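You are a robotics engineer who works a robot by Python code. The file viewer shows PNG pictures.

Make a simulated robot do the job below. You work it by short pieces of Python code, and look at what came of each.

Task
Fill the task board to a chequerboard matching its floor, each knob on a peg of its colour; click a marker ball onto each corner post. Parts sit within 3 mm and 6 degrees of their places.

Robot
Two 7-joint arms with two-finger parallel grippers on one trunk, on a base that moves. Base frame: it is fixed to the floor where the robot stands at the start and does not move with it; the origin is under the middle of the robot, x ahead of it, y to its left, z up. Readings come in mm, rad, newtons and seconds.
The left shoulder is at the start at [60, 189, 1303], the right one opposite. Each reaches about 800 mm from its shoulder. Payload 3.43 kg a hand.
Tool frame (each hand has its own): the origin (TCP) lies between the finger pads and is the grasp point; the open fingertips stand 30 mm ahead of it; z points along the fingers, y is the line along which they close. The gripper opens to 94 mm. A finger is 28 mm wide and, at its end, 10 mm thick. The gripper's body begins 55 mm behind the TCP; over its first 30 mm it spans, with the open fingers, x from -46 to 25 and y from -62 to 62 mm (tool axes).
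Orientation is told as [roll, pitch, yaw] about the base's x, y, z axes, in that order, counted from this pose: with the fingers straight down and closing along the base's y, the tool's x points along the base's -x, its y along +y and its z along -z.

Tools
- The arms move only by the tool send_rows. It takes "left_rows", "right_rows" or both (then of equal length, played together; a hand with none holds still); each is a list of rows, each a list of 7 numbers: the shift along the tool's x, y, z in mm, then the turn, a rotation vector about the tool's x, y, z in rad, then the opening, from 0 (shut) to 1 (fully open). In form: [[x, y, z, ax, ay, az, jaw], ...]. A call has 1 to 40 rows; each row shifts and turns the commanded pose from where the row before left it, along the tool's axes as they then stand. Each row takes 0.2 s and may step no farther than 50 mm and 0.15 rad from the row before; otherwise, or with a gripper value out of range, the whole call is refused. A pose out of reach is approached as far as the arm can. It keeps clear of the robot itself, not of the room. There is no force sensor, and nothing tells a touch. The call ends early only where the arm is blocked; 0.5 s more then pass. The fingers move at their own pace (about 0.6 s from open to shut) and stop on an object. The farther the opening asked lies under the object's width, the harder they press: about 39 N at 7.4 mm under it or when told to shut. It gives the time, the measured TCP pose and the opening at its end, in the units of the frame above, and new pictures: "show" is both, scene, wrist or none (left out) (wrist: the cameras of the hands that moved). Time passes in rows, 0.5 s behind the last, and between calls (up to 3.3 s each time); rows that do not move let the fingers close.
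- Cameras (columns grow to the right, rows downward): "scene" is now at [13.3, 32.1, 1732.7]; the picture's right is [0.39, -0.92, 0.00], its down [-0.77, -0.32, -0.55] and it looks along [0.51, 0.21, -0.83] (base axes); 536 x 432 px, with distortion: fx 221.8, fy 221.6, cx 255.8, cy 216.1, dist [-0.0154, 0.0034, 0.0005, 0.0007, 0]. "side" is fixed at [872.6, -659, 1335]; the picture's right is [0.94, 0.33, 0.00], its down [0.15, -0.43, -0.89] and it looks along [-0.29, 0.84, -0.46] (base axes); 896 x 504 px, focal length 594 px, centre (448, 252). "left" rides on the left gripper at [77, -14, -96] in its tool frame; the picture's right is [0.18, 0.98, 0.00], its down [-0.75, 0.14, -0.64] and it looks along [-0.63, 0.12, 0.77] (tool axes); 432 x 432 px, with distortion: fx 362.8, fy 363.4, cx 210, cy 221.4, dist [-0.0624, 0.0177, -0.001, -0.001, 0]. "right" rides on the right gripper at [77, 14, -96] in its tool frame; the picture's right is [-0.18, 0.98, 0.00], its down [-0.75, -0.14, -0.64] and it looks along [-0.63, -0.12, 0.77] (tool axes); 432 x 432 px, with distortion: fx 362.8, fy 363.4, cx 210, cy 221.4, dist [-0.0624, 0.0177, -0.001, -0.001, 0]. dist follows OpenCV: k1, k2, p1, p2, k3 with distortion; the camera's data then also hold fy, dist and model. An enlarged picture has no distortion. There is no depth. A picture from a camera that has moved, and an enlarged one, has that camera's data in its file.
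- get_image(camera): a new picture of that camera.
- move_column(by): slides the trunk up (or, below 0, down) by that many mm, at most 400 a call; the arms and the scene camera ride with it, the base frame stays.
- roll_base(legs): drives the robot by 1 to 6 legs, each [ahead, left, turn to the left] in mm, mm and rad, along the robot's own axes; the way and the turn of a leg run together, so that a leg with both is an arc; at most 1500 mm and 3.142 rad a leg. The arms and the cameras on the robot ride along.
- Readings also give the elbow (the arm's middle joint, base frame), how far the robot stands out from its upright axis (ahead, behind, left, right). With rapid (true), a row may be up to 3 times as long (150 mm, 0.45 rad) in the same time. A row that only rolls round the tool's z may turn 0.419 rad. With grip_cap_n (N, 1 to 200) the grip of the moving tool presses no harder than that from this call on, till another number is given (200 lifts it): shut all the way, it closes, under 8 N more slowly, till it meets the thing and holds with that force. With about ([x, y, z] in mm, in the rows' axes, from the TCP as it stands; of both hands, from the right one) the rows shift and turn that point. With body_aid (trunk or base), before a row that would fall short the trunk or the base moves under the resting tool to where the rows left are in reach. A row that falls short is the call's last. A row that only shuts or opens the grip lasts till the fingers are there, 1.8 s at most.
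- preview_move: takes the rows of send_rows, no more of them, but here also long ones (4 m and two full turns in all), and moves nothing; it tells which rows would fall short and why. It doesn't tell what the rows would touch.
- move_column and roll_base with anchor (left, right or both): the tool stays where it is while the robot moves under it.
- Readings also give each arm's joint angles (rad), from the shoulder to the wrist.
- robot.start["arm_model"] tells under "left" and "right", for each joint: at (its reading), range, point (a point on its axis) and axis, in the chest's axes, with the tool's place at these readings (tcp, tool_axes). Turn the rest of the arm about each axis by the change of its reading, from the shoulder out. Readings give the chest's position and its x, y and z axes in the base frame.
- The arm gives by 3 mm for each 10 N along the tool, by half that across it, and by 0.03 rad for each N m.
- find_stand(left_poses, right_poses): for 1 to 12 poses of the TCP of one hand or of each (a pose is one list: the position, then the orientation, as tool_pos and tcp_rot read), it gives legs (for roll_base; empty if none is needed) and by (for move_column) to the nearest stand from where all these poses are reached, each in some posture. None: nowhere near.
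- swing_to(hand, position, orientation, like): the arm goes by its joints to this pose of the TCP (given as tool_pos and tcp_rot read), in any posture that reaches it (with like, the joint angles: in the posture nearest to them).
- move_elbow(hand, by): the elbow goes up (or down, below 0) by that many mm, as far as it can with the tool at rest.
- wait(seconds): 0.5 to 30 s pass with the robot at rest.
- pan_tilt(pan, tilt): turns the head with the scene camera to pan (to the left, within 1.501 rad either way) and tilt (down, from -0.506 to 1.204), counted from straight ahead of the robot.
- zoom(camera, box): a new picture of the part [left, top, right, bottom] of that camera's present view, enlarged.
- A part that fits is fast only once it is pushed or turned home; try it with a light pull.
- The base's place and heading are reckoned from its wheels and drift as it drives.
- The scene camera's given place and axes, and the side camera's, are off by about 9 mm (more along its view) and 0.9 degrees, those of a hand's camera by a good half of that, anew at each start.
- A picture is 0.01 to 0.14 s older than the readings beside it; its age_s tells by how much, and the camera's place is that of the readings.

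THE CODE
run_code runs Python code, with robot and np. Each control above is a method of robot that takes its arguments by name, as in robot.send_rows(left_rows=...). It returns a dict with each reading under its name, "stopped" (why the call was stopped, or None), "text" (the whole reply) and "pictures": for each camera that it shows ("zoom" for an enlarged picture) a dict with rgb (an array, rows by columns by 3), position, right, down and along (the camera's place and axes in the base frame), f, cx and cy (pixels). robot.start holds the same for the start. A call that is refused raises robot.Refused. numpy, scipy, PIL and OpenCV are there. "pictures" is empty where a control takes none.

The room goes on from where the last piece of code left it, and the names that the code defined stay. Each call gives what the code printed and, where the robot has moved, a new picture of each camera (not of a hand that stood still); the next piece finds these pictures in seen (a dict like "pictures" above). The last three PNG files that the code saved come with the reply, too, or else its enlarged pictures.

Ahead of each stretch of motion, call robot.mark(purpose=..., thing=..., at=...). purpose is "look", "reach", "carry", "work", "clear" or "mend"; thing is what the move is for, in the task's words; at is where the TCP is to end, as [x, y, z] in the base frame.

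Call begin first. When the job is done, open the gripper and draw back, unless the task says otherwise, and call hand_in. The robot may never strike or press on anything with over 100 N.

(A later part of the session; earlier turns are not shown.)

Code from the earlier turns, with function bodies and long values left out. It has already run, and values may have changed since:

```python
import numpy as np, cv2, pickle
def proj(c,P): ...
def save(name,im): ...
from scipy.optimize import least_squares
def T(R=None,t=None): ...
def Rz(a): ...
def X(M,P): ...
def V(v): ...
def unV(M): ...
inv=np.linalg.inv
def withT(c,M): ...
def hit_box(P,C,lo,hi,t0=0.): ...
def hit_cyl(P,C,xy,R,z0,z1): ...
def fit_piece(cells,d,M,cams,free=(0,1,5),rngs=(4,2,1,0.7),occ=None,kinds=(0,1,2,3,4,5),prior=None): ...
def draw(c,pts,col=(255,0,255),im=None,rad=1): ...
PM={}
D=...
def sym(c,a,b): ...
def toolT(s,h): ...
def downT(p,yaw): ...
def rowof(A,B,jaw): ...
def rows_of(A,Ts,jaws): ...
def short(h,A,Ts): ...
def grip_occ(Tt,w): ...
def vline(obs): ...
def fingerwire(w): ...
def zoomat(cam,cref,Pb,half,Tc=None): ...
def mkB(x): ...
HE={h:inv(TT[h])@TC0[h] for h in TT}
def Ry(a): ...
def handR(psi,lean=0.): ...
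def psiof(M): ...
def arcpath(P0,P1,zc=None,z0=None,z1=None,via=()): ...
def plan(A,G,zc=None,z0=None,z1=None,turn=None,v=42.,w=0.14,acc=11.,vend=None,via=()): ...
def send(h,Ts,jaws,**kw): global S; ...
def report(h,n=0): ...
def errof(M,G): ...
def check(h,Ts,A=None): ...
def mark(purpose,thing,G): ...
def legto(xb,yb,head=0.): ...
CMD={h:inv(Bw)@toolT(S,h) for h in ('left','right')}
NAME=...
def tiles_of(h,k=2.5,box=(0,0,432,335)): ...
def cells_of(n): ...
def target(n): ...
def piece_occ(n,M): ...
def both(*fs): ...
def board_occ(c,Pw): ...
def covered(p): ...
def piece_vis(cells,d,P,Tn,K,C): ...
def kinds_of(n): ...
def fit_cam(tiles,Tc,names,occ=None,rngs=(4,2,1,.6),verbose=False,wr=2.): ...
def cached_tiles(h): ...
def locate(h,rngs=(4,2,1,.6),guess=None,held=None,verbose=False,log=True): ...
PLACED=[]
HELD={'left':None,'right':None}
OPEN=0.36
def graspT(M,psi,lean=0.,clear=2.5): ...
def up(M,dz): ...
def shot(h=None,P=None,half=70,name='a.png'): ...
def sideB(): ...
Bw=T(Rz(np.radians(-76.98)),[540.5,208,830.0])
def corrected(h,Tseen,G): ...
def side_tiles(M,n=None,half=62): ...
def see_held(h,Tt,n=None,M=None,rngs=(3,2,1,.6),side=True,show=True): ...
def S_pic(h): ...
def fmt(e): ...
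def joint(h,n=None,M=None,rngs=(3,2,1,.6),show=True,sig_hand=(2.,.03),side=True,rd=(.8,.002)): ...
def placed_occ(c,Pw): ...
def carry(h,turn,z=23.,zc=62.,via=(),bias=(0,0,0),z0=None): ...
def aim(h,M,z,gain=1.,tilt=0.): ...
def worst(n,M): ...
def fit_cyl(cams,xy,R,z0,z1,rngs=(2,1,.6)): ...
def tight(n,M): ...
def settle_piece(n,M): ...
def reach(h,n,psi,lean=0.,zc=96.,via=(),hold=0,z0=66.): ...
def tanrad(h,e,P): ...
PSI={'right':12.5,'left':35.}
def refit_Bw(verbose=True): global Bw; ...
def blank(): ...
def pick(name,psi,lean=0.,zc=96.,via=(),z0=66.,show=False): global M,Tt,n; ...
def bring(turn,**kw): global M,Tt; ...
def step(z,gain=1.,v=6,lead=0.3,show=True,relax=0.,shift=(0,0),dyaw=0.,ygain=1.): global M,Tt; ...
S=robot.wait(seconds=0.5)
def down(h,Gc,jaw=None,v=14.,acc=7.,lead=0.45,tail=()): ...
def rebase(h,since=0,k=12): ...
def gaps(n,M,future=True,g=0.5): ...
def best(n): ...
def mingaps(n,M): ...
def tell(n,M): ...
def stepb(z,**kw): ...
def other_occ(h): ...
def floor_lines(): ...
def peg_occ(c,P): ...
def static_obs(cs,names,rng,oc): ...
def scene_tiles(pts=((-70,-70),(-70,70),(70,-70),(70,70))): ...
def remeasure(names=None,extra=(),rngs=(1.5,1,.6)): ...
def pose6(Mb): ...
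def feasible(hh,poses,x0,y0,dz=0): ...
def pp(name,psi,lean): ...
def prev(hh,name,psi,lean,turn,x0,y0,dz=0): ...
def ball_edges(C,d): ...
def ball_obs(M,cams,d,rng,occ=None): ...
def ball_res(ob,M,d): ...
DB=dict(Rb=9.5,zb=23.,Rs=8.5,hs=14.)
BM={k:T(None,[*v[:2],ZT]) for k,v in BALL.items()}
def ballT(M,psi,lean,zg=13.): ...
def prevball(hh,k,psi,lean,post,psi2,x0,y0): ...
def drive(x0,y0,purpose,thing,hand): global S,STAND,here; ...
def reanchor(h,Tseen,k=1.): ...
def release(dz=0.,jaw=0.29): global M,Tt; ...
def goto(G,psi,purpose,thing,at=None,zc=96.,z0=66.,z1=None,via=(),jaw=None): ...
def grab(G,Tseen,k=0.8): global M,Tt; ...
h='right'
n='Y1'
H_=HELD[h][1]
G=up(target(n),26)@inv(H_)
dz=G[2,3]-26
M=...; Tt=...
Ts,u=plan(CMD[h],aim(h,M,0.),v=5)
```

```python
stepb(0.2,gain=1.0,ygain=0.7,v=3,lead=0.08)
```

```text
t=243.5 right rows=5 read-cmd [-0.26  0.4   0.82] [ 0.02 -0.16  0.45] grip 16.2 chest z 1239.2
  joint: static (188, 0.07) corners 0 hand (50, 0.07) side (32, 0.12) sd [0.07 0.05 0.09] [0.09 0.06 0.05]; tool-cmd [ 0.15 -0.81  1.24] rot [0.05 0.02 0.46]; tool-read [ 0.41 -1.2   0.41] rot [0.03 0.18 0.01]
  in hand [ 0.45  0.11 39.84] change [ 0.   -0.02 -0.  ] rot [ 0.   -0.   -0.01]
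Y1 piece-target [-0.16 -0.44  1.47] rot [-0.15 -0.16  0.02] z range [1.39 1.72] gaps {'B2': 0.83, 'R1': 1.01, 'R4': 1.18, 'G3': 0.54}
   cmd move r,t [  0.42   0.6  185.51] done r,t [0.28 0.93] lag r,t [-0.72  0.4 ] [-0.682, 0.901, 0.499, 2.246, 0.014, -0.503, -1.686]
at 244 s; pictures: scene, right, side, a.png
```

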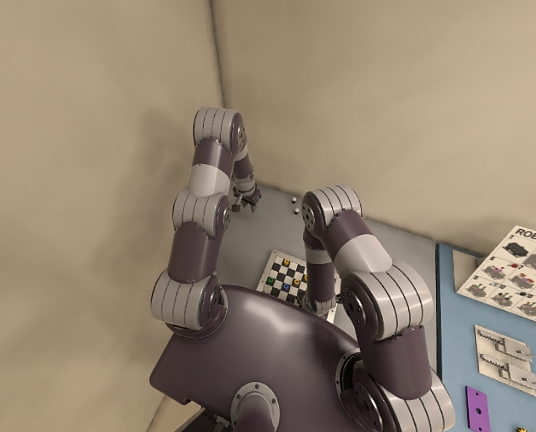

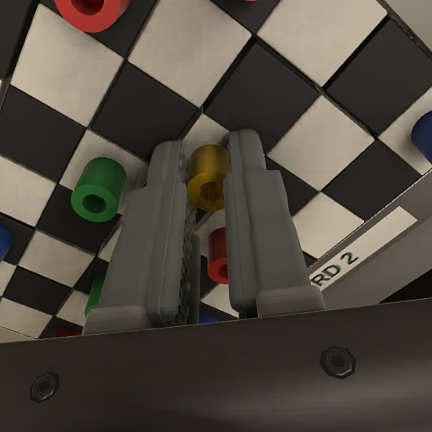

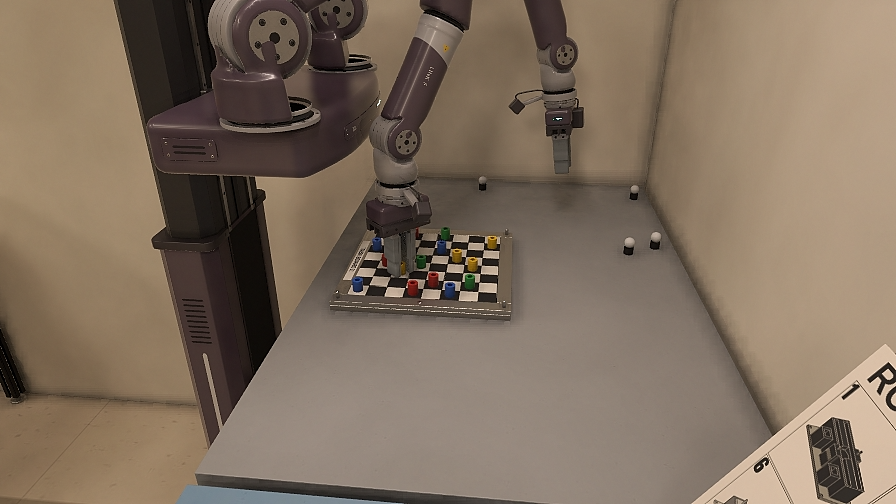

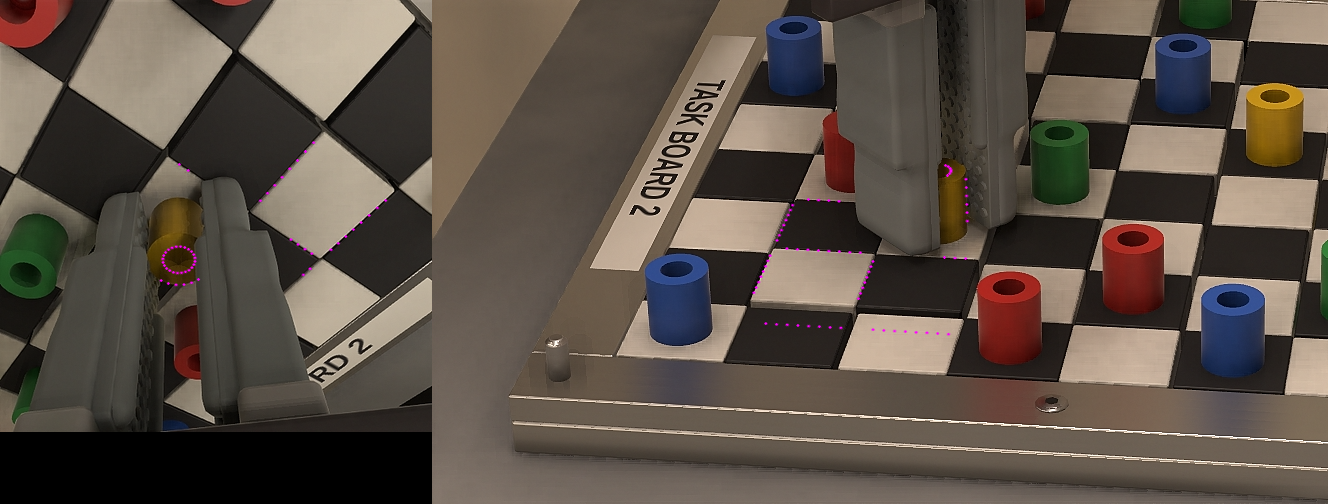

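```python
release(1.5)
goto(T(handR(100),[310,-10,310.]),100,'clear',NAME[n],zc=200,z1=310)
sb=sideB(); full=[zoomat('side',sb,np.array([x,y,8.]),10) for x in(-60,60) for y in(-65,65)]
st=scene_tiles()
for k in PLACED:
    oc=both(other_occ('left'),other_occ('right'),board_occ,placed_occ,tight(k,PM[k]))
    M2,info=fit_piece(cells_of(k),D,PM[k],side_tiles(PM[k],k)+st,free=(0,1,2,5),rngs=(1.5,1,.6),occ=oc,kinds=(0,1,3,4,5),prior=np.array([.3,.3,.3,0,0,10]))
    print(k,np.round(errof(M2,target(k))[[0,1,2,5]],2),info['n'],round(info['med'],2))
remeasure(['Y1'])
save('a.png',zoomat('side',sb,np.array([0,0,5.]),85)['rgb'])
```

```text
t=244.2 right rows=2 read-cmd [ 0.78 -0.87 -0.38] [ 0.1   0.   -0.06] grip 27.7 chest z 1239.1
  joint: static (185, 0.07) corners 0 hand (69, 0.06) side (46, 0.03) sd [0.1  0.08 0.07] [0.05 0.05 0.19]; tool-cmd [ 0.65 -1.91 -0.09] rot [ 0.13  0.07 -0.04]; tool-read [-0.13 -1.04  0.29] rot [0.03 0.06 0.03]
  in hand [ 1.02 -0.82 38.49] change [-0.27  1.06  1.35] rot [ 0.08  0.12 -0.06]
Y1 piece-target [ 0.05 -0.43 -0.  ] rot [ 0.    0.   -0.53] z range [-0.01 -0.  ] gaps {'B2': 0.71, 'R1': 0.67, 'R4': 0.99, 'G3': 0.61}
right hand would fall short: row 4, 5, 6, 7, 8, 9, 10, 11, 12, 13, 14, 15 (row 4: the arm would meet the robot's body; short by 9.0 mm and 0.0 rad; another posture of the arm reaches the last pose; with body_aid the robot looks for a place from which the rows are in reach)
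scene {'n': 1069, 'nc': 0, 'med': 0.127}
R3 [ 1.43 -0.49  0.01  0.16] 47 0.75
R2 [ 0.02 -0.42 -0.02 -0.18] 53 0.03
B3 [-0.67 -0.34 -0.01 -0.07] 272 0.08
G4 [-0.21 -0.23  0.04 -0.14] 64 0.02
B2 [-1.14 -0.75 -0.56  0.36] 88 0.04
R4 [-0.33 -0.44 -0.01 -0.07] 7 0.01
B1 [-0.16 -0.44  0.   -0.26] 6 0.14
B4 [-0.21  0.1  -0.09  0.03] 71 0.03
Y4 [-0.42  0.3  -0.03  0.08] 245 0.1
Y3 [-0.21  0.64  0.01  0.15] 209 0.08
R1 [-0.09 -0.01  0.05  0.13] 71 0.04
G1 [ 0.15 -0.04  0.1  -2.5 ] 82 0.62
G3 [0.35 0.58 0.04 0.06] 70 0.04
Y2 [0.06 0.42 0.   0.66] 281 0.08
G2 [-0.52  0.05 -0.06  0.03] 172 0.07
Y1 [ 0.05 -0.41 -0.02 -0.39] 6 0.01
Y1 [ 0.08 -0.4  -0.38] was [ 0.05 -0.43 -0.53] 6 0.02
at 244 s; pictures: scene, right, side, a.png
```

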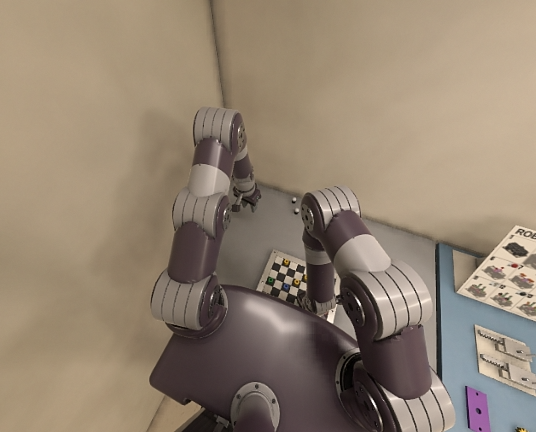

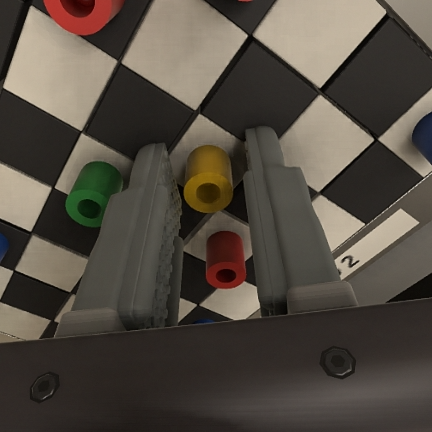

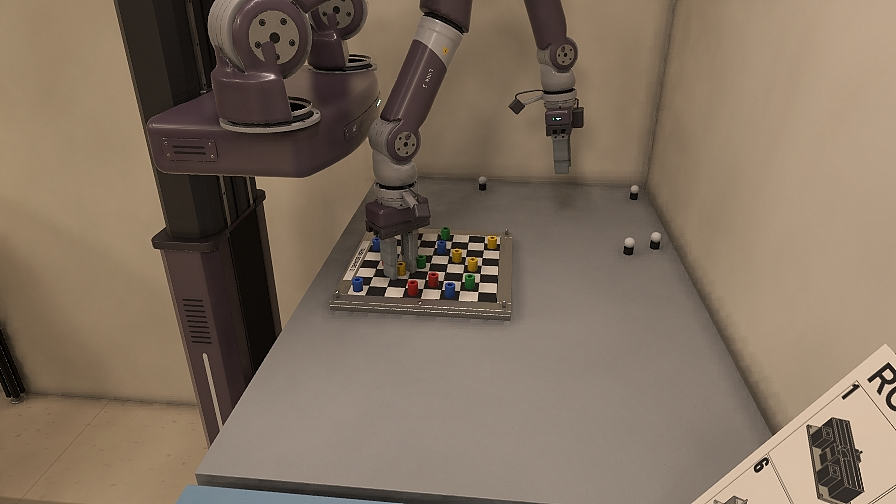

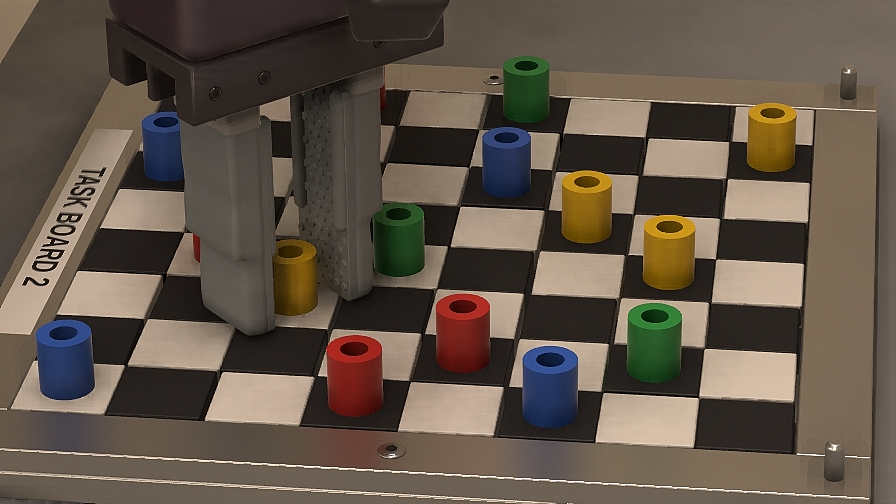

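```python
ok=goto(T(handR(100),[310,30,300.]),100,'clear',NAME[n],zc=80,z0=66,z1=300,via=[(0,35)])
if ok:
    for k in PLACED:
        oc=both(other_occ('left'),other_occ('right'),board_occ,placed_occ,tight(k,PM[k]))
        M2,info=fit_piece(cells_of(k),D,PM[k],side_tiles(PM[k],k),free=(0,1,5),rngs=(1.5,1,.6),occ=oc,kinds=(0,1,3,4,5),prior=np.array([.3,.3,.3,0,0,10]))
        print(k,np.round(errof(M2,target(k))[[0,1,5]],2),info['n'],round(info['med'],2))
        if info['n']>30 and info['med']<.12: PM[k]=M2
    save('a.png',zoomat('side',sideB(),np.array([0,0,5.]),85)['rgb'])
    save('b.png',cv2.resize(zoomat('side',sideB(),np.array([132,132,13.]),10)['rgb'][202:302,373:523],None,fx=6,fy=6,interpolation=cv2.INTER_CUBIC))
```

```text
t=248.2 right rows=15 read-cmd [ 1.56 -1.13  0.39] [-0.17 -0.03  0.23] grip 33.8 chest z 1235.5
R3 [-0.05 -0.45 -0.04] 71 0.05
R2 [ 0.05 -0.41 -0.18] 53 0.03
B3 [-0.62 -0.36 -0.01] 63 0.04
G4 [-0.28 -0.24 -0.15] 64 0.02
B2 [-0.16 -0.49  0.15] 64 0.03
R4 [-0.34 -0.44 -0.05] 64 0.02
B1 [-0.15 -0.41 -0.24] 68 0.04
B4 [-0.06  0.11  0.02] 71 0.03
Y4 [-0.35  0.32  0.24] 78 0.05
Y3 [-0.24  0.65  0.36] 65 0.05
R1 [-0.18 -0.02  0.06] 71 0.04
G1 [-0.57  0.05 -0.8 ] 64 0.04
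G3 [0.24 0.58 0.08] 65 0.03
Y2 [0.05 0.43 0.66] 65 0.03
G2 [-0.55  0.04 -0.29] 72 0.05
Y1 [ 0.08 -0.42 -0.37] 80 0.03
at 248 s; pictures: scene, right, side, a.png, b.png
```

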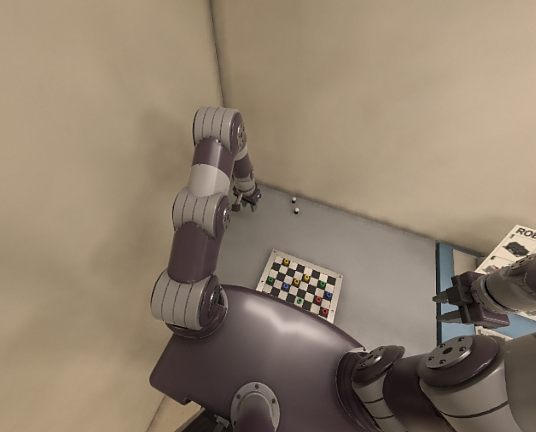

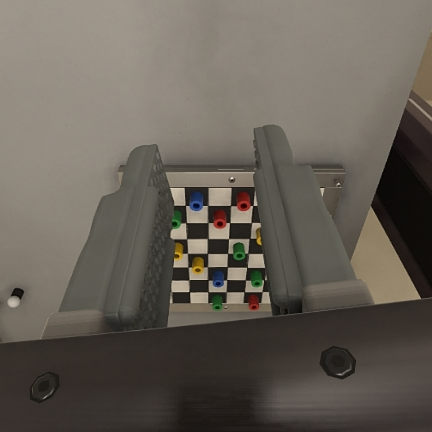

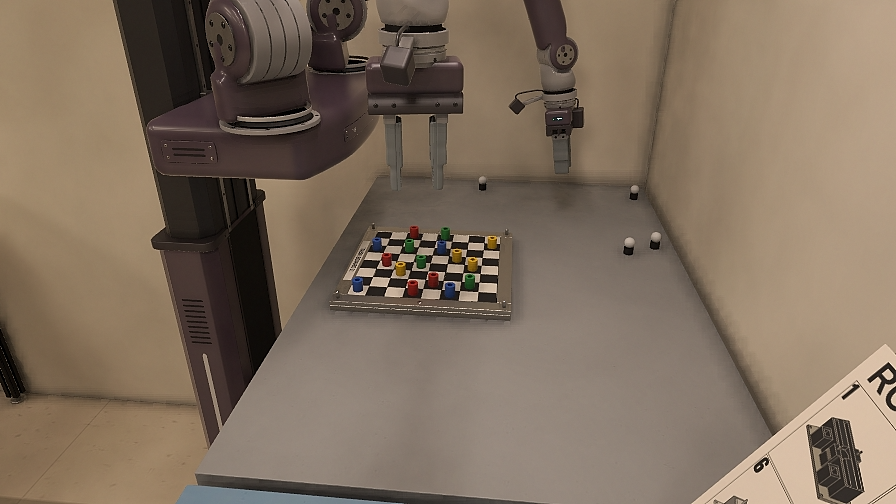

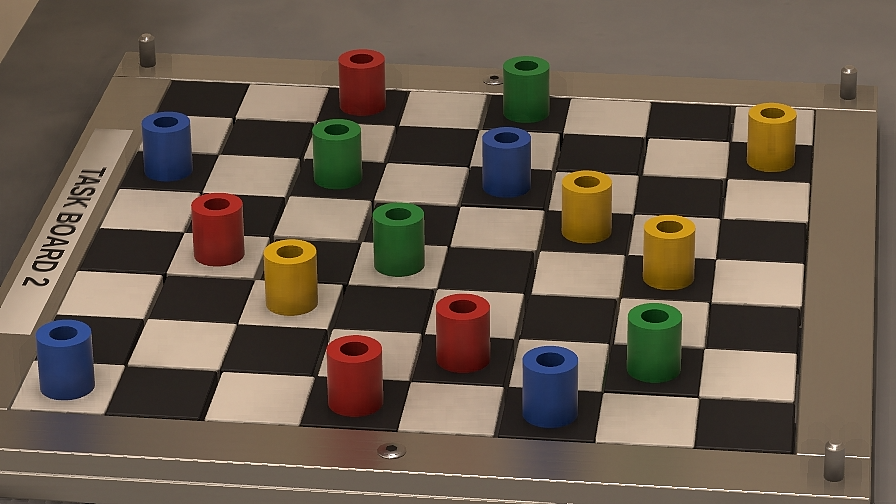

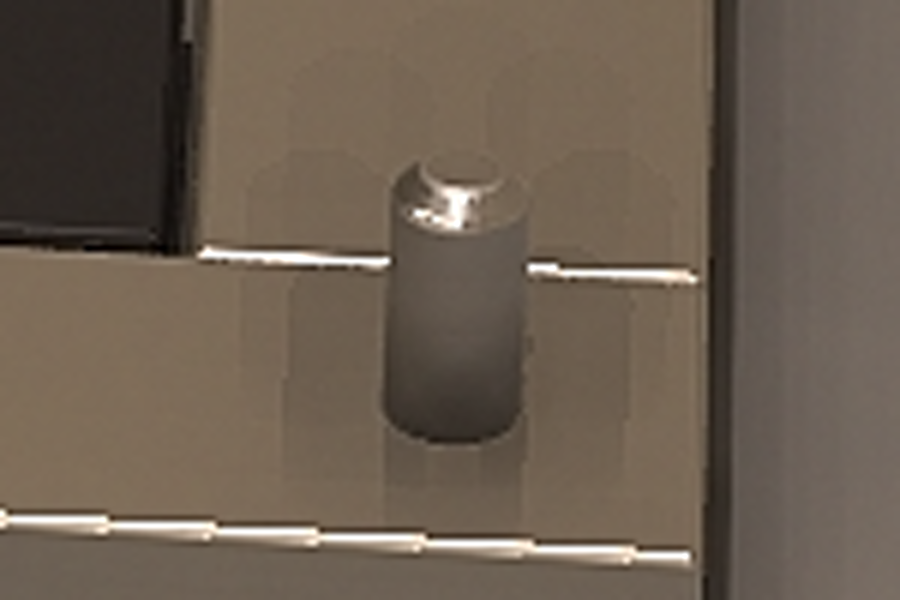

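```python
lib17 = r'''
def ballG(M,psi,lean):
    R=handR(psi,lean); l=np.radians(lean); a=min(15.,(DB['zb']-5.-14*np.sin(l))/np.cos(l))
    return T(R,M[:3,3]+[0,0,DB['zb']]-(30-a)*R[:,2])
def post_edges(xy,C):
    a0=np.arctan2(C[1]-xy[1],C[0]-xy[0]); da=np.arccos(3/np.hypot(*(C[:2]-xy)))
    P=[[xy[0]+3*np.cos(a),xy[1]+3*np.sin(a),z] for a in(a0+da,a0-da) for z in np.linspace(9.5,16,5)]
    return np.array(P),np.tile([0,0,1.],(10,1))
def ball_occ(M):
    def occ(c,P):
        Q=X(inv(M),P); C=X(inv(M),c['position']); return hit_cyl(Q,C,np.zeros(2),11,0,31)
    return occ
def finger_occ(Tt,w):
    Ti=inv(Tt); bx=[((-14.3,w/2-.3,-60),(14.3,w/2+10.5,30.5)),((-14.3,-w/2-10.5,-60),(14.3,-w/2+.3,30.5)),((-15.5,w/2-2.5,-60),(15.5,w/2+15,2)),((-15.5,-w/2-15,-60),(15.5,-w/2+2.5,2)),((-48,-62,-130),(27,62,-53))]
    def occ(c,P):
        Q=X(Ti,P); C=X(Ti,c['position']); o=np.any([hit_box(Q,C,np.array(a,float),np.array(b,float)) for a,b in bx],0)
        if np.linalg.norm(C)>250: o|=hit_box(Q,C,np.array([50.,-40,-135]),np.array([105.,25,-80]))
        return o
    return occ
def bjoint(M,held,rngs=(3,2,1,.6),sig=(1.5,.03),onfloor=False,static=True):
    """tool pose and marker pose. held: prior M rides with the tool; onfloor: the marker stands where it was measured"""
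    Tr=inv(Bw)@toolT(S,h); Tt=Tr.copy(); w=S[h+'_grip_width']
    if held is not None: M=Tt@held
    M0=M.copy(); H0=inv(Tt)@M; tl=cached_tiles(h)
    hz=zoomat(h,withT(S_pic(h),Tt@HE[h]),X(M,[0,0,13]),26); sd=[zoomat('side',sideB(),X(M,[0,0,10]),10)]
    for rng in rngs:
        cs=[withT(c,Tt@HE[h]) for c in tl]; fo=finger_occ(Tt,w); hc=withT(hz,Tt@HE[h]); hz.update({k:hc[k] for k in('sm',) if k in hc})
        ob=static_obs(cs,PLACED,rng,both(grip_occ(Tt,w+1),ball_occ(M))) if static else []
        oh=ball_obs(M,[hc],DB,rng,fo); os_=ball_obs(M,sd,DB,rng,both(fo,other_occ(h),board_occ))
        def parts(v):
            T2=Tt@V(v[:6]); M2=M@V(np.r_[v[6:],0]); G=Tt@inv(T2)
            a=[((proj(c,X(G,P))-uv)*nn).sum(1)/sc for c,P,uv,nn,sc in ob]
            pr=np.r_[unV(inv(Tr)@T2)/np.repeat([1.,.002],3),(unV(inv(M0)@M2)/np.repeat([.15,.002],3) if onfloor else unV(inv(H0)@inv(T2)@M2)/np.repeat(sig,3))[:5]]*0.3
            return (np.concatenate(a) if a else np.zeros(0)),ball_res(oh,G@M2,DB),ball_res(os_,M2,DB),pr
        fs=max(.2,rng/5)
        def f(v):
            a,b,c,pr=parts(v); r=np.r_[a,b,c]; return np.r_[np.sign(r)*fs*np.sqrt(np.log1p((r/fs)**2)),pr]
        r=least_squares(f,np.zeros(11),x_scale=[1,1,1,.01,.01,.01,1,1,1,.01,.01],max_nfev=20); a,b,c,pr=parts(r.x); Tt=Tt@V(r.x[:6]); M=M@V(np.r_[r.x[6:],0])
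    sdv=np.sqrt(np.diag(np.linalg.inv(r.jac.T@r.jac)*0.09))[6:]; md=lambda x:(len(x),round(float(np.median(np.abs(x))),2) if len(x) else None)
    print(f"  fit: static {md(a)} hand {md(b)} side {md(c)} sd {np.round(sdv[:3],2)} {np.round(np.degrees(sdv[3:]),1)}; tool-cmd {fmt(errof(Tt,CMD[h]))}; tool-read {np.round(errof(Tt,Tr)[:3],2)}")
    print(f"  marker base {np.round(M[:3,3],2)} axis tilt x,y {np.round(np.degrees(M[:2,2]),1)} sphere in hand {np.round(X(inv(Tt)@M,[0,0,DB['zb']]),2)} tool z {Tt[2,3]:.2f} grip {w}")
    ims=[]; fo=finger_occ(Tt,w)
    for c in(withT(hz,Tt@HE[h]),sd[0]):
        P,Tn,K=ball_edges(X(inv(M),c['position']),DB); P=X(M,P); im=draw(c,P[~fo(c,P)],rad=.6)
        ims.append(cv2.resize(im,(600,600)) if im.shape[1]==432 else cv2.resize(im[132:372,288:608],(800,600),interpolation=cv2.INTER_CUBIC))
    save('a.png',np.hstack(ims))
    return Tt,M
'''
open('lib17.py','w').write(lib17); exec(lib17)
refit_Bw()
# refine the marker's size from the sharp side camera
sb=sideB(); bz={k:zoomat('side',sb,BM[k][:3,3]+[0,0,15],10) for k in BM}; sc2=scene_tiles(((-120,390),(-400,420),(-418,70),(0,70)))
for rng in(1.5,.8):
    obs={k:ball_obs(BM[k],[bz[k]]+sc2,DB,rng,other_occ('right')) for k in BM}
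    def f(x):
        d=dict(DB,Rb=x[0],zb=x[1],Rs=x[2]); return np.concatenate([ball_res(obs[k],T(None,[*x[3+2*i:5+2*i],0])@BM[k],d) for i,k in enumerate(BM)])
    r=least_squares(f,np.r_[DB['Rb'],DB['zb'],DB['Rs'],np.zeros(8)],loss='cauchy',f_scale=.2); print(np.round(r.x,2),np.median(np.abs(r.fun)))
    DB.update(Rb=r.x[0],zb=r.x[1],Rs=r.x[2])
    for i,k in enumerate(BM): BM[k]=T(None,[*r.x[3+2*i:5+2*i],0])@BM[k]
h='left'; k='M4'; BOPEN=0.42; print('read-cmd',fmt(errof(inv(Bw)@toolT(S,h),CMD[h])))
G=ballG(BM[k],-10,10)
if goto(up(G,34),-10,'reach','first marker ball',G,zc=110,jaw=BOPEN):
    Tt,M=bjoint(BM[k],None,rngs=(5,3,2,1,.6),onfloor=True,static=False)
```

```text
Bw change [-0.31  0.76  0.12] -0.031 28
scene {'n': 760, 'nc': 0, 'med': 0.116}
[ 9.68 22.68  8.82  0.61  0.22  0.81 -0.02 -0.56  0.45 -0.41  0.35] 0.18647865833146743
[ 9.77 22.52  8.8   0.04  0.02  0.04  0.01  0.02  0.13 -0.05  0.15] 0.17550452666190805
read-cmd [-0.38  0.51 -0.11] rot [-0.13 -0.21  0.14]
t=251.4 left rows=12 read-cmd [ 0.37  0.74 -2.09] [-0.08  0.07 -0.02] grip 39.1 chest z 1237.0
  fit: static (0, None) hand (55, 0.07) side (42, 0.17) sd [0.14 0.07 0.11] [0.1 0.1]; tool-cmd [-0.83  1.26 -2.27] rot [-0.1   0.07 -0.02]; tool-read [-1.2   0.52 -0.18]
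  marker base [-112.47  362.37  -10.31] axis tilt x,y [ 0.  -0.1] sphere in hand [ 6.8 -1.3 46.4] tool z 59.09 grip 39.1
at 251 s; pictures: scene, left, side, a.png
```

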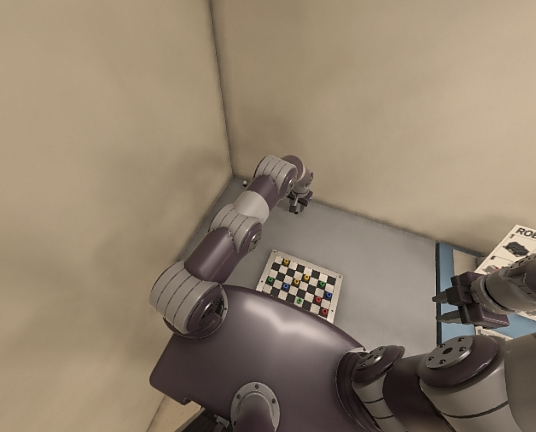

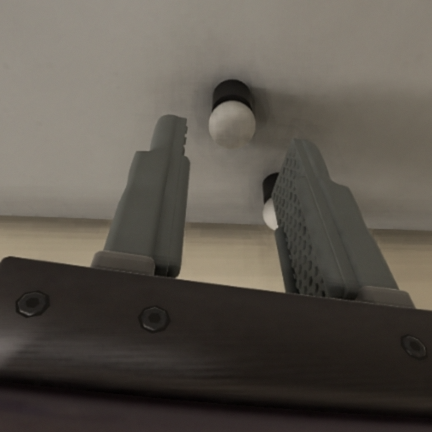

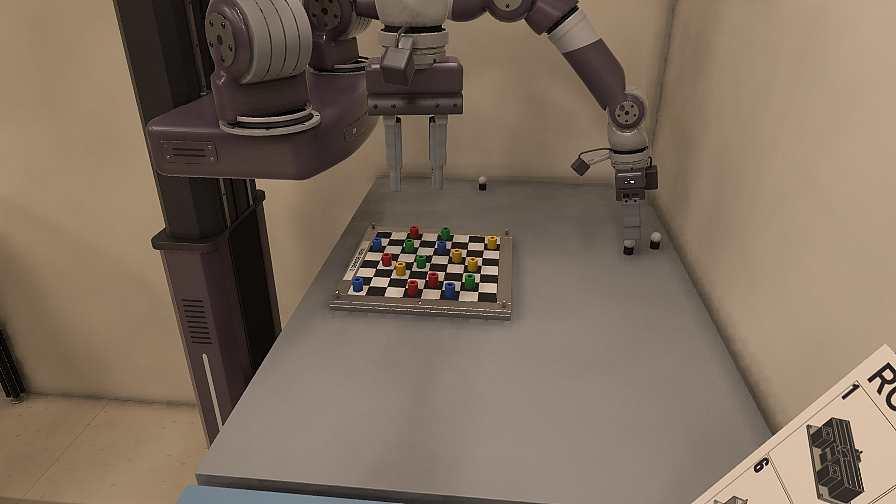

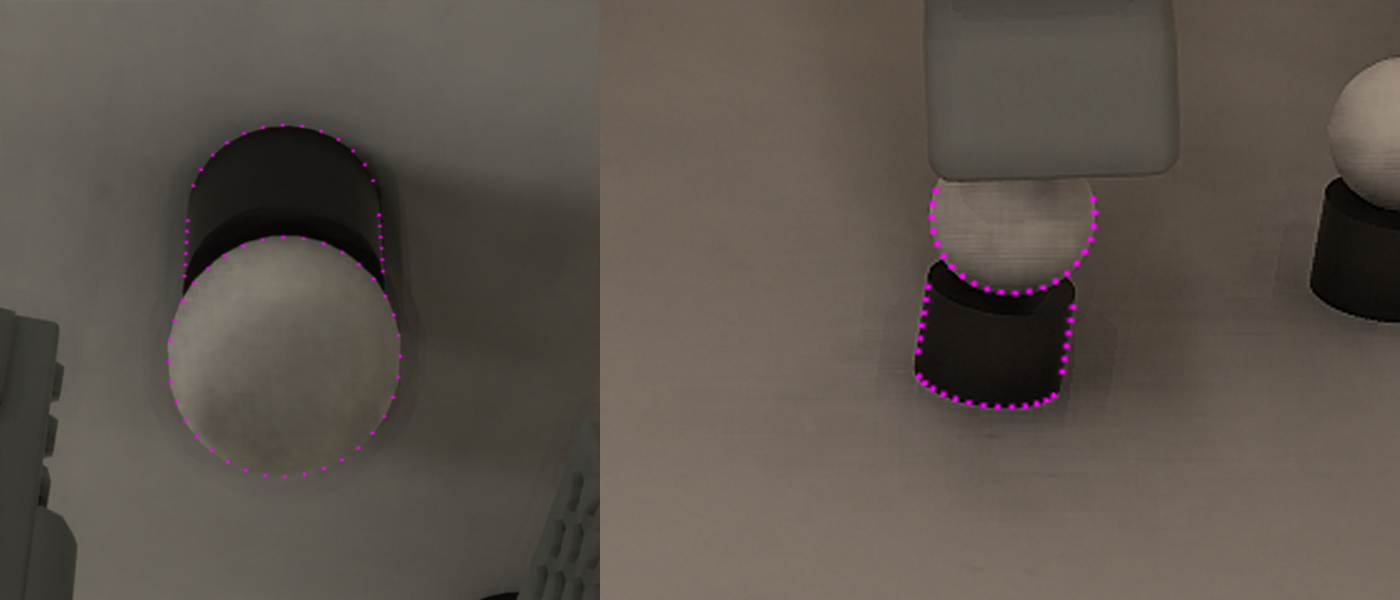

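```python
def centred(G,M,k=0.8):
    """command for grasp pose G, given the hand as seen (Tt) against the marker as seen (M)"""
    Gc=T(None,M[:3,3]-BM[kk][:3,3]+0.4*G[:3,1])@G; Gc[:3,3]-=k*errof(Tt,CMD[h])[:3]; return Gc
kk=k
down(h,centred(G,M),v=12,acc=5)
Tt,M=bjoint(BM[k],None,onfloor=True,static=False)
```

```text
t=252.8 left rows=5 read-cmd [-0.38  0.56 -0.53] [-0.08  0.07 -0.02] grip 39.1 chest z 1237.0
  fit: static (0, None) hand (60, 0.09) side (0, None) sd [0.15 0.15 0.15] [0.1 0.1]; tool-cmd [-1.39  1.35 -0.03] rot [-0.1   0.07 -0.02]; tool-read [-1.02  0.79  0.5 ]
  marker base [-112.61  362.6    -9.94] axis tilt x,y [ 0. -0.] sphere in hand [ 0.23 -1.02 16.39] tool z 28.77 grip 39.1
at 253 s; pictures: scene, left, side, a.png
```

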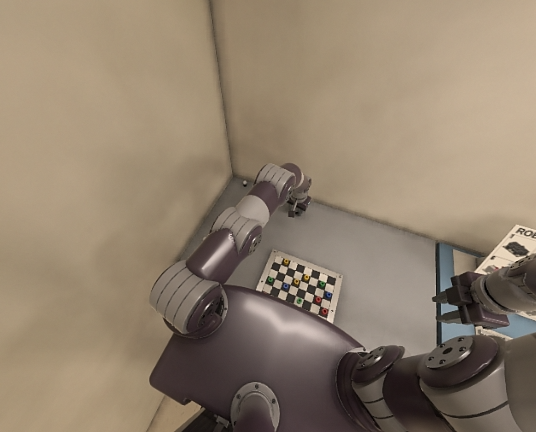

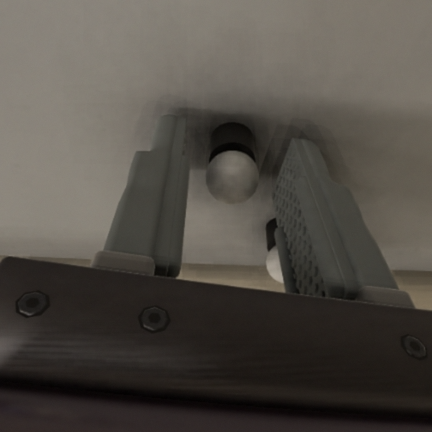

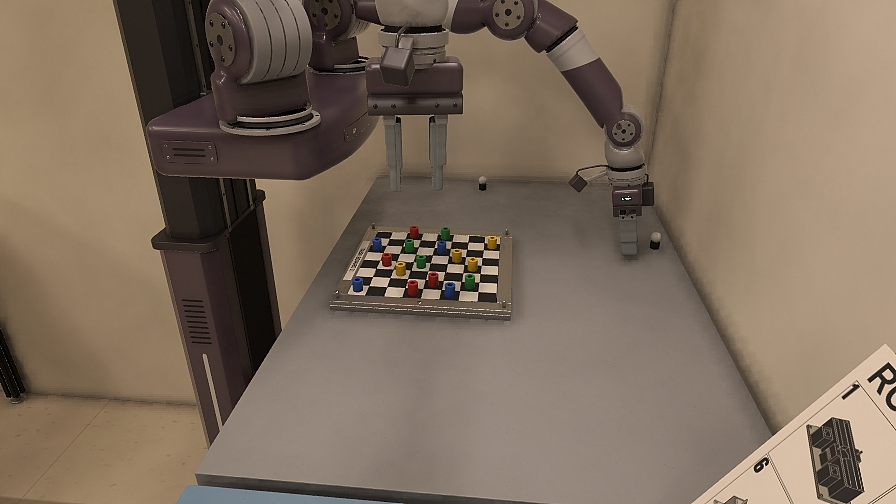

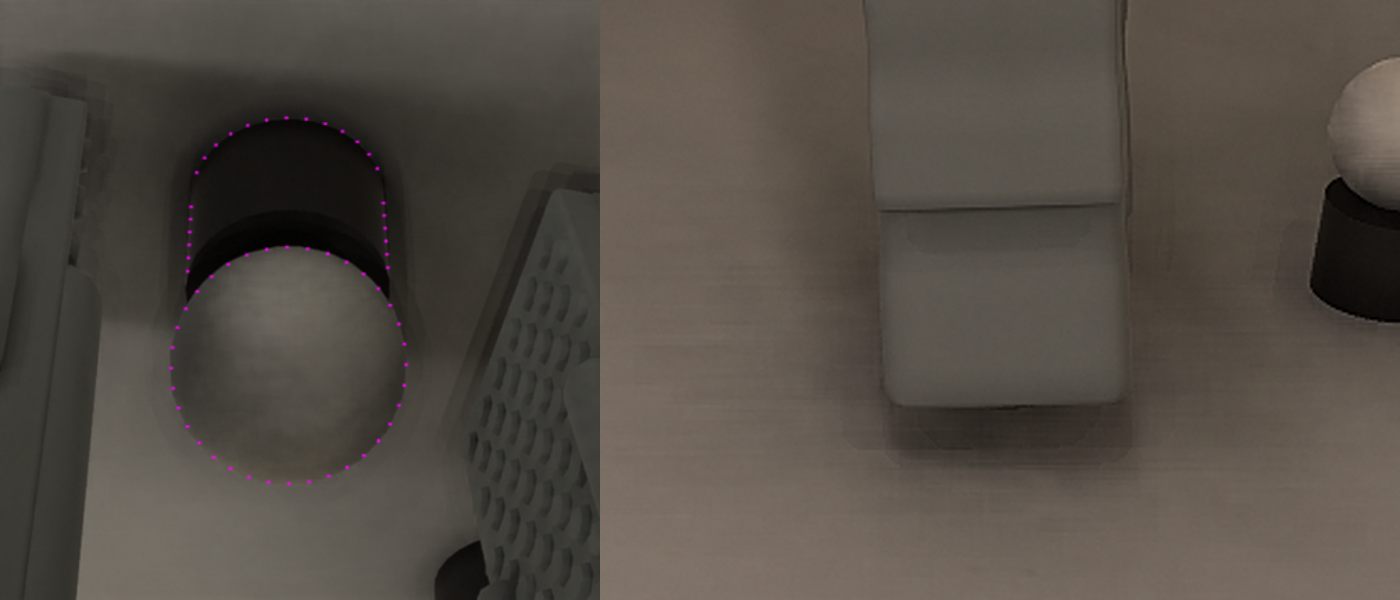

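```python
send(h,[CMD[h]],0.)
Hb=inv(Tt)@M; Hb[1,3]+=0.6
Tt,M=bjoint(None,Hb,sig=(.7,.04),static=False); Hb=inv(Tt)@M
```

```text
t=253.4 left rows=1 read-cmd [-0.13  0.3  -0.43] [-0.19  0.09 -0.02] grip 17.8 chest z 1237.0
  fit: static (0, None) hand (34, 0.04) side (11, 0.02) sd [0.92 0.33 0.49] [0.7 0.6]; tool-cmd [-0.14  0.59 -0.27] rot [-0.19  0.09 -0.02]; tool-read [-0.01  0.29  0.16]
  marker base [-112.14  362.17   -9.95] axis tilt x,y [ 0.9 -0.8] sphere in hand [ 0.23 -0.59 16.17] tool z 28.53 grip 17.8
at 253 s; pictures: scene, left, side, a.png
```

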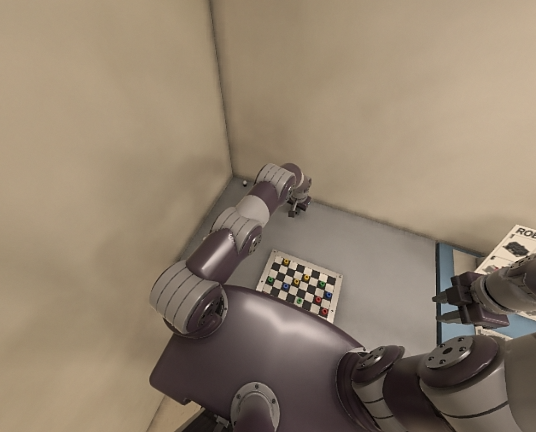

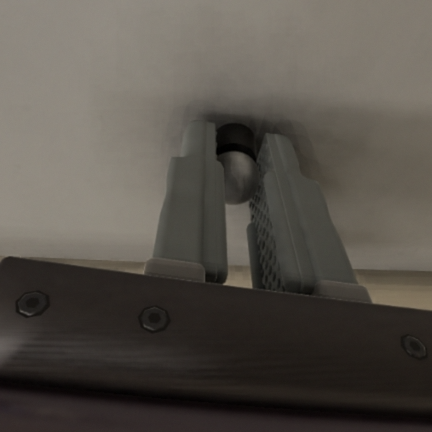

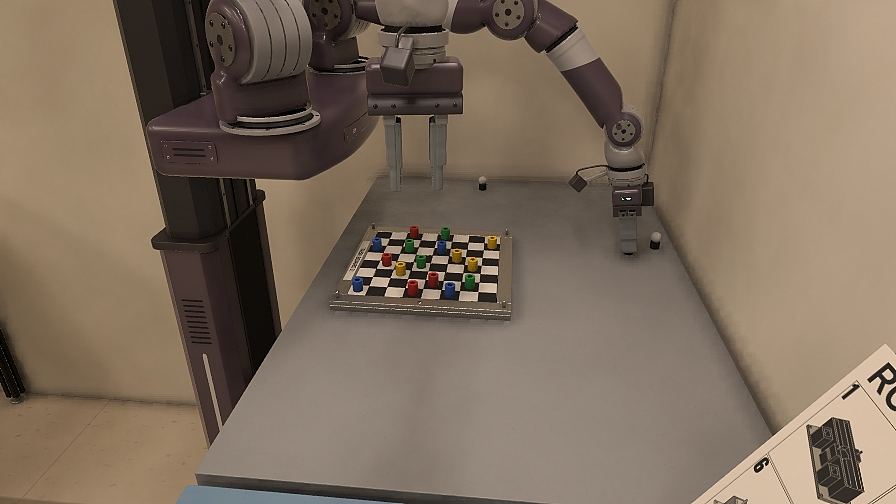

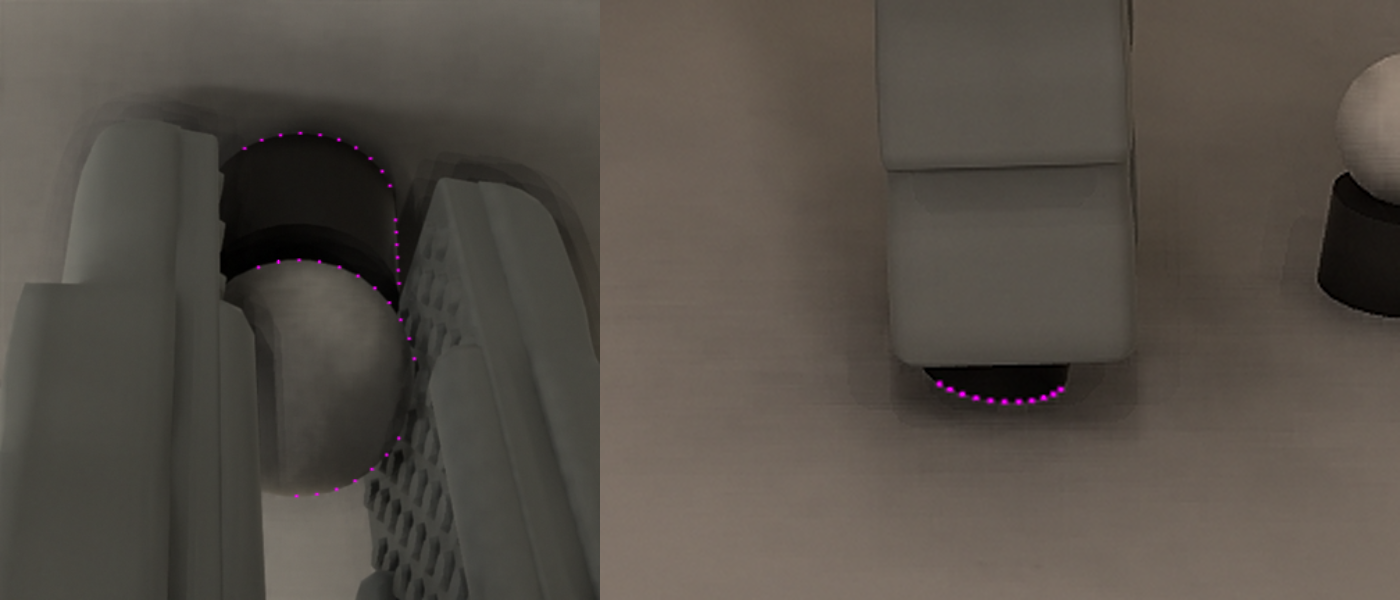

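```python
ZF=7.6
def bcarry(post,psi,lean,z=25.,zc=48.,via=(),thing='marker ball'):
    global Tt,M,Hb,PXY
    PXY=np.array([132.*post[0],132.*post[1]]); R=Rz(np.radians(psi-PSI[h]))@CMD[h][:3,:3]
    G=T(R,np.r_[PXY,z]-R@Hb[:3,3]); dz=G[2,3]-z; now=(CMD[h]@Hb)[2,3]
    Ts,u=plan(CMD[h],G,zc=zc+dz,z0=max(now+12,0)+dz,z1=z+8+dz,turn=psi-PSI[h],v=32,w=0.12,acc=7,vend=6.,via=via)
    if not check(h,Ts): return False
    mark('carry',thing,up(G,ZF-z)); send(h,Ts,0.); PSI[h]=psi
    if S[h+'_grip_width']<14: print('LOST'); return False
    Tt,M=bjoint(None,Hb,sig=(.7,.03)); Hb=inv(Tt)@M; print('base-post',np.round(M[:2,3]-PXY,2),S[h+'_joint angles']); return True
reanchor(h,Tt,0.5)
bcarry((1,1),-107,10,thing='first marker ball')
```

```text
t=257.9 left rows=20 read-cmd [-0.31 -1.13  0.69] [-0.01  0.05  0.09] grip 17.6 chest z 1236.7
  fit: static (76, 0.05) hand (32, 0.04) side (31, 0.05) sd [0.12 0.2  0.11] [0.6 0.5]; tool-cmd [0.39 0.   0.39] rot [-0.08  0.04  0.03]; tool-read [ 0.7   1.13 -0.31]
  marker base [133.02 131.93  24.44] axis tilt x,y [-0.7 -0.5] sphere in hand [-0.3  -0.36 17.21] tool z 63.86 grip 17.6
base-post [ 1.02 -0.07] [-0.75, 1.213, -0.065, 1.543, 0.407, 0.401, -1.496]
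at 258 s; pictures: scene, left, side, a.png
```

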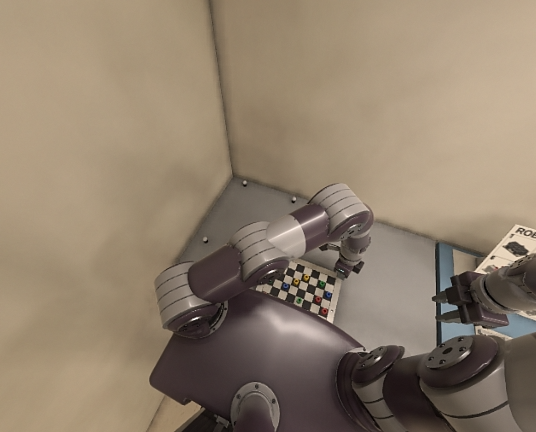

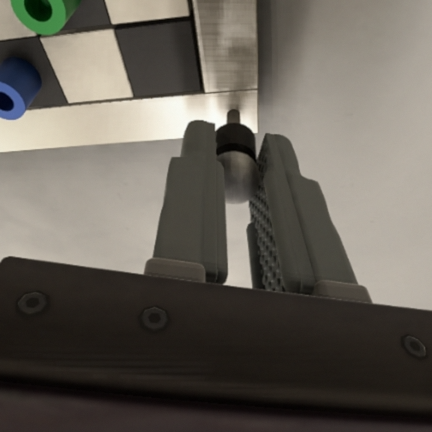

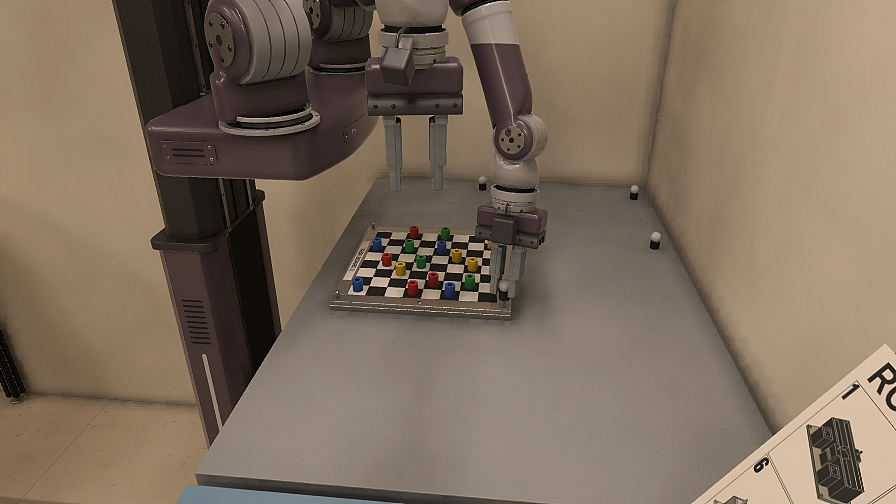

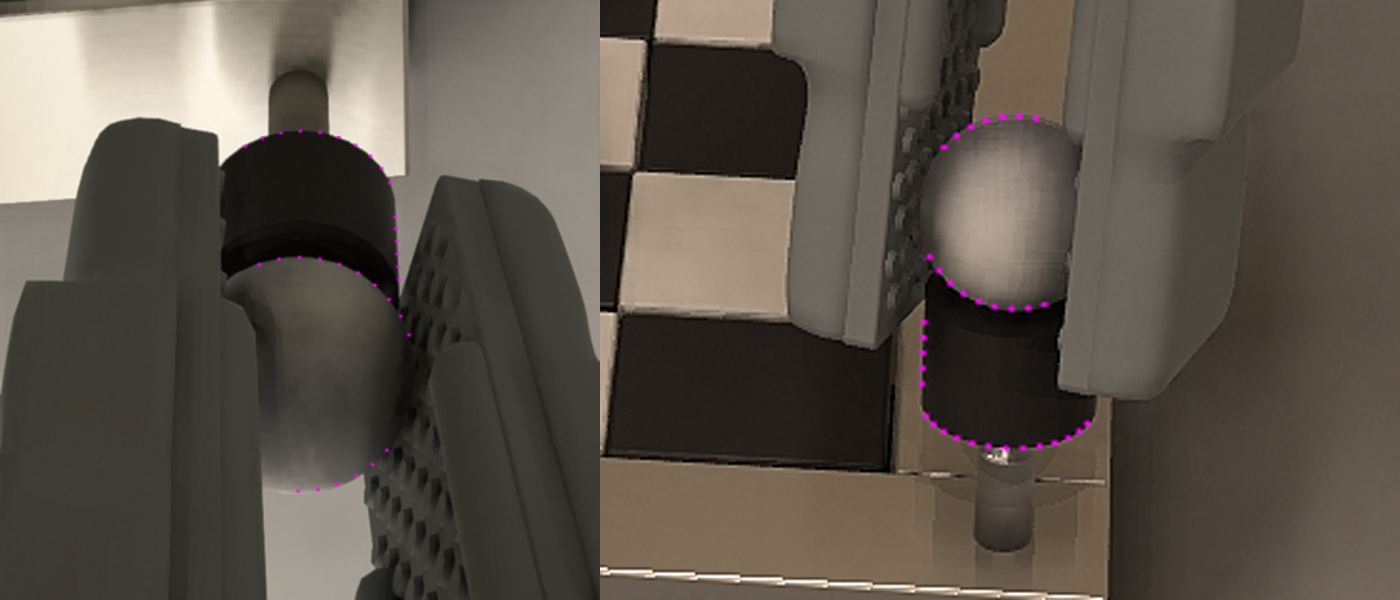

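```python
def bstep(z,gain=1.,v=4,lead=0.15,sig=(.25,.015)):
    global Tt,M,Hb
    G=CMD[h].copy(); G[:3,3]+=np.r_[(PXY-M[:2,3])*gain,z-M[2,3]]
    down(h,G,v=v,acc=3,lead=lead)
    Tt,M=bjoint(None,Hb,sig=sig); Hb=inv(Tt)@M; print('base-post',np.round(M[:2,3]-PXY,2))
bstep(13,gain=0.8)
```

```text
t=259.1 left rows=5 read-cmd [-0.61 -1.13  2.64] [0.   0.11 0.09] grip 17.6 chest z 1236.7
  fit: static (75, 0.05) hand (33, 0.03) side (30, 0.07) sd [0.11 0.17 0.11] [0.5 0.4]; tool-cmd [ 0.42 -0.21  2.12] rot [-0.01  0.08  0.02]; tool-read [ 1.03  0.93 -0.52]
  marker base [132.18 131.79  14.76] axis tilt x,y [-0.8 -0.6] sphere in hand [-0.26 -0.39 17.18] tool z 54.15 grip 17.6
base-post [ 0.18 -0.21]
at 259 s; pictures: scene, left, side, a.png
```

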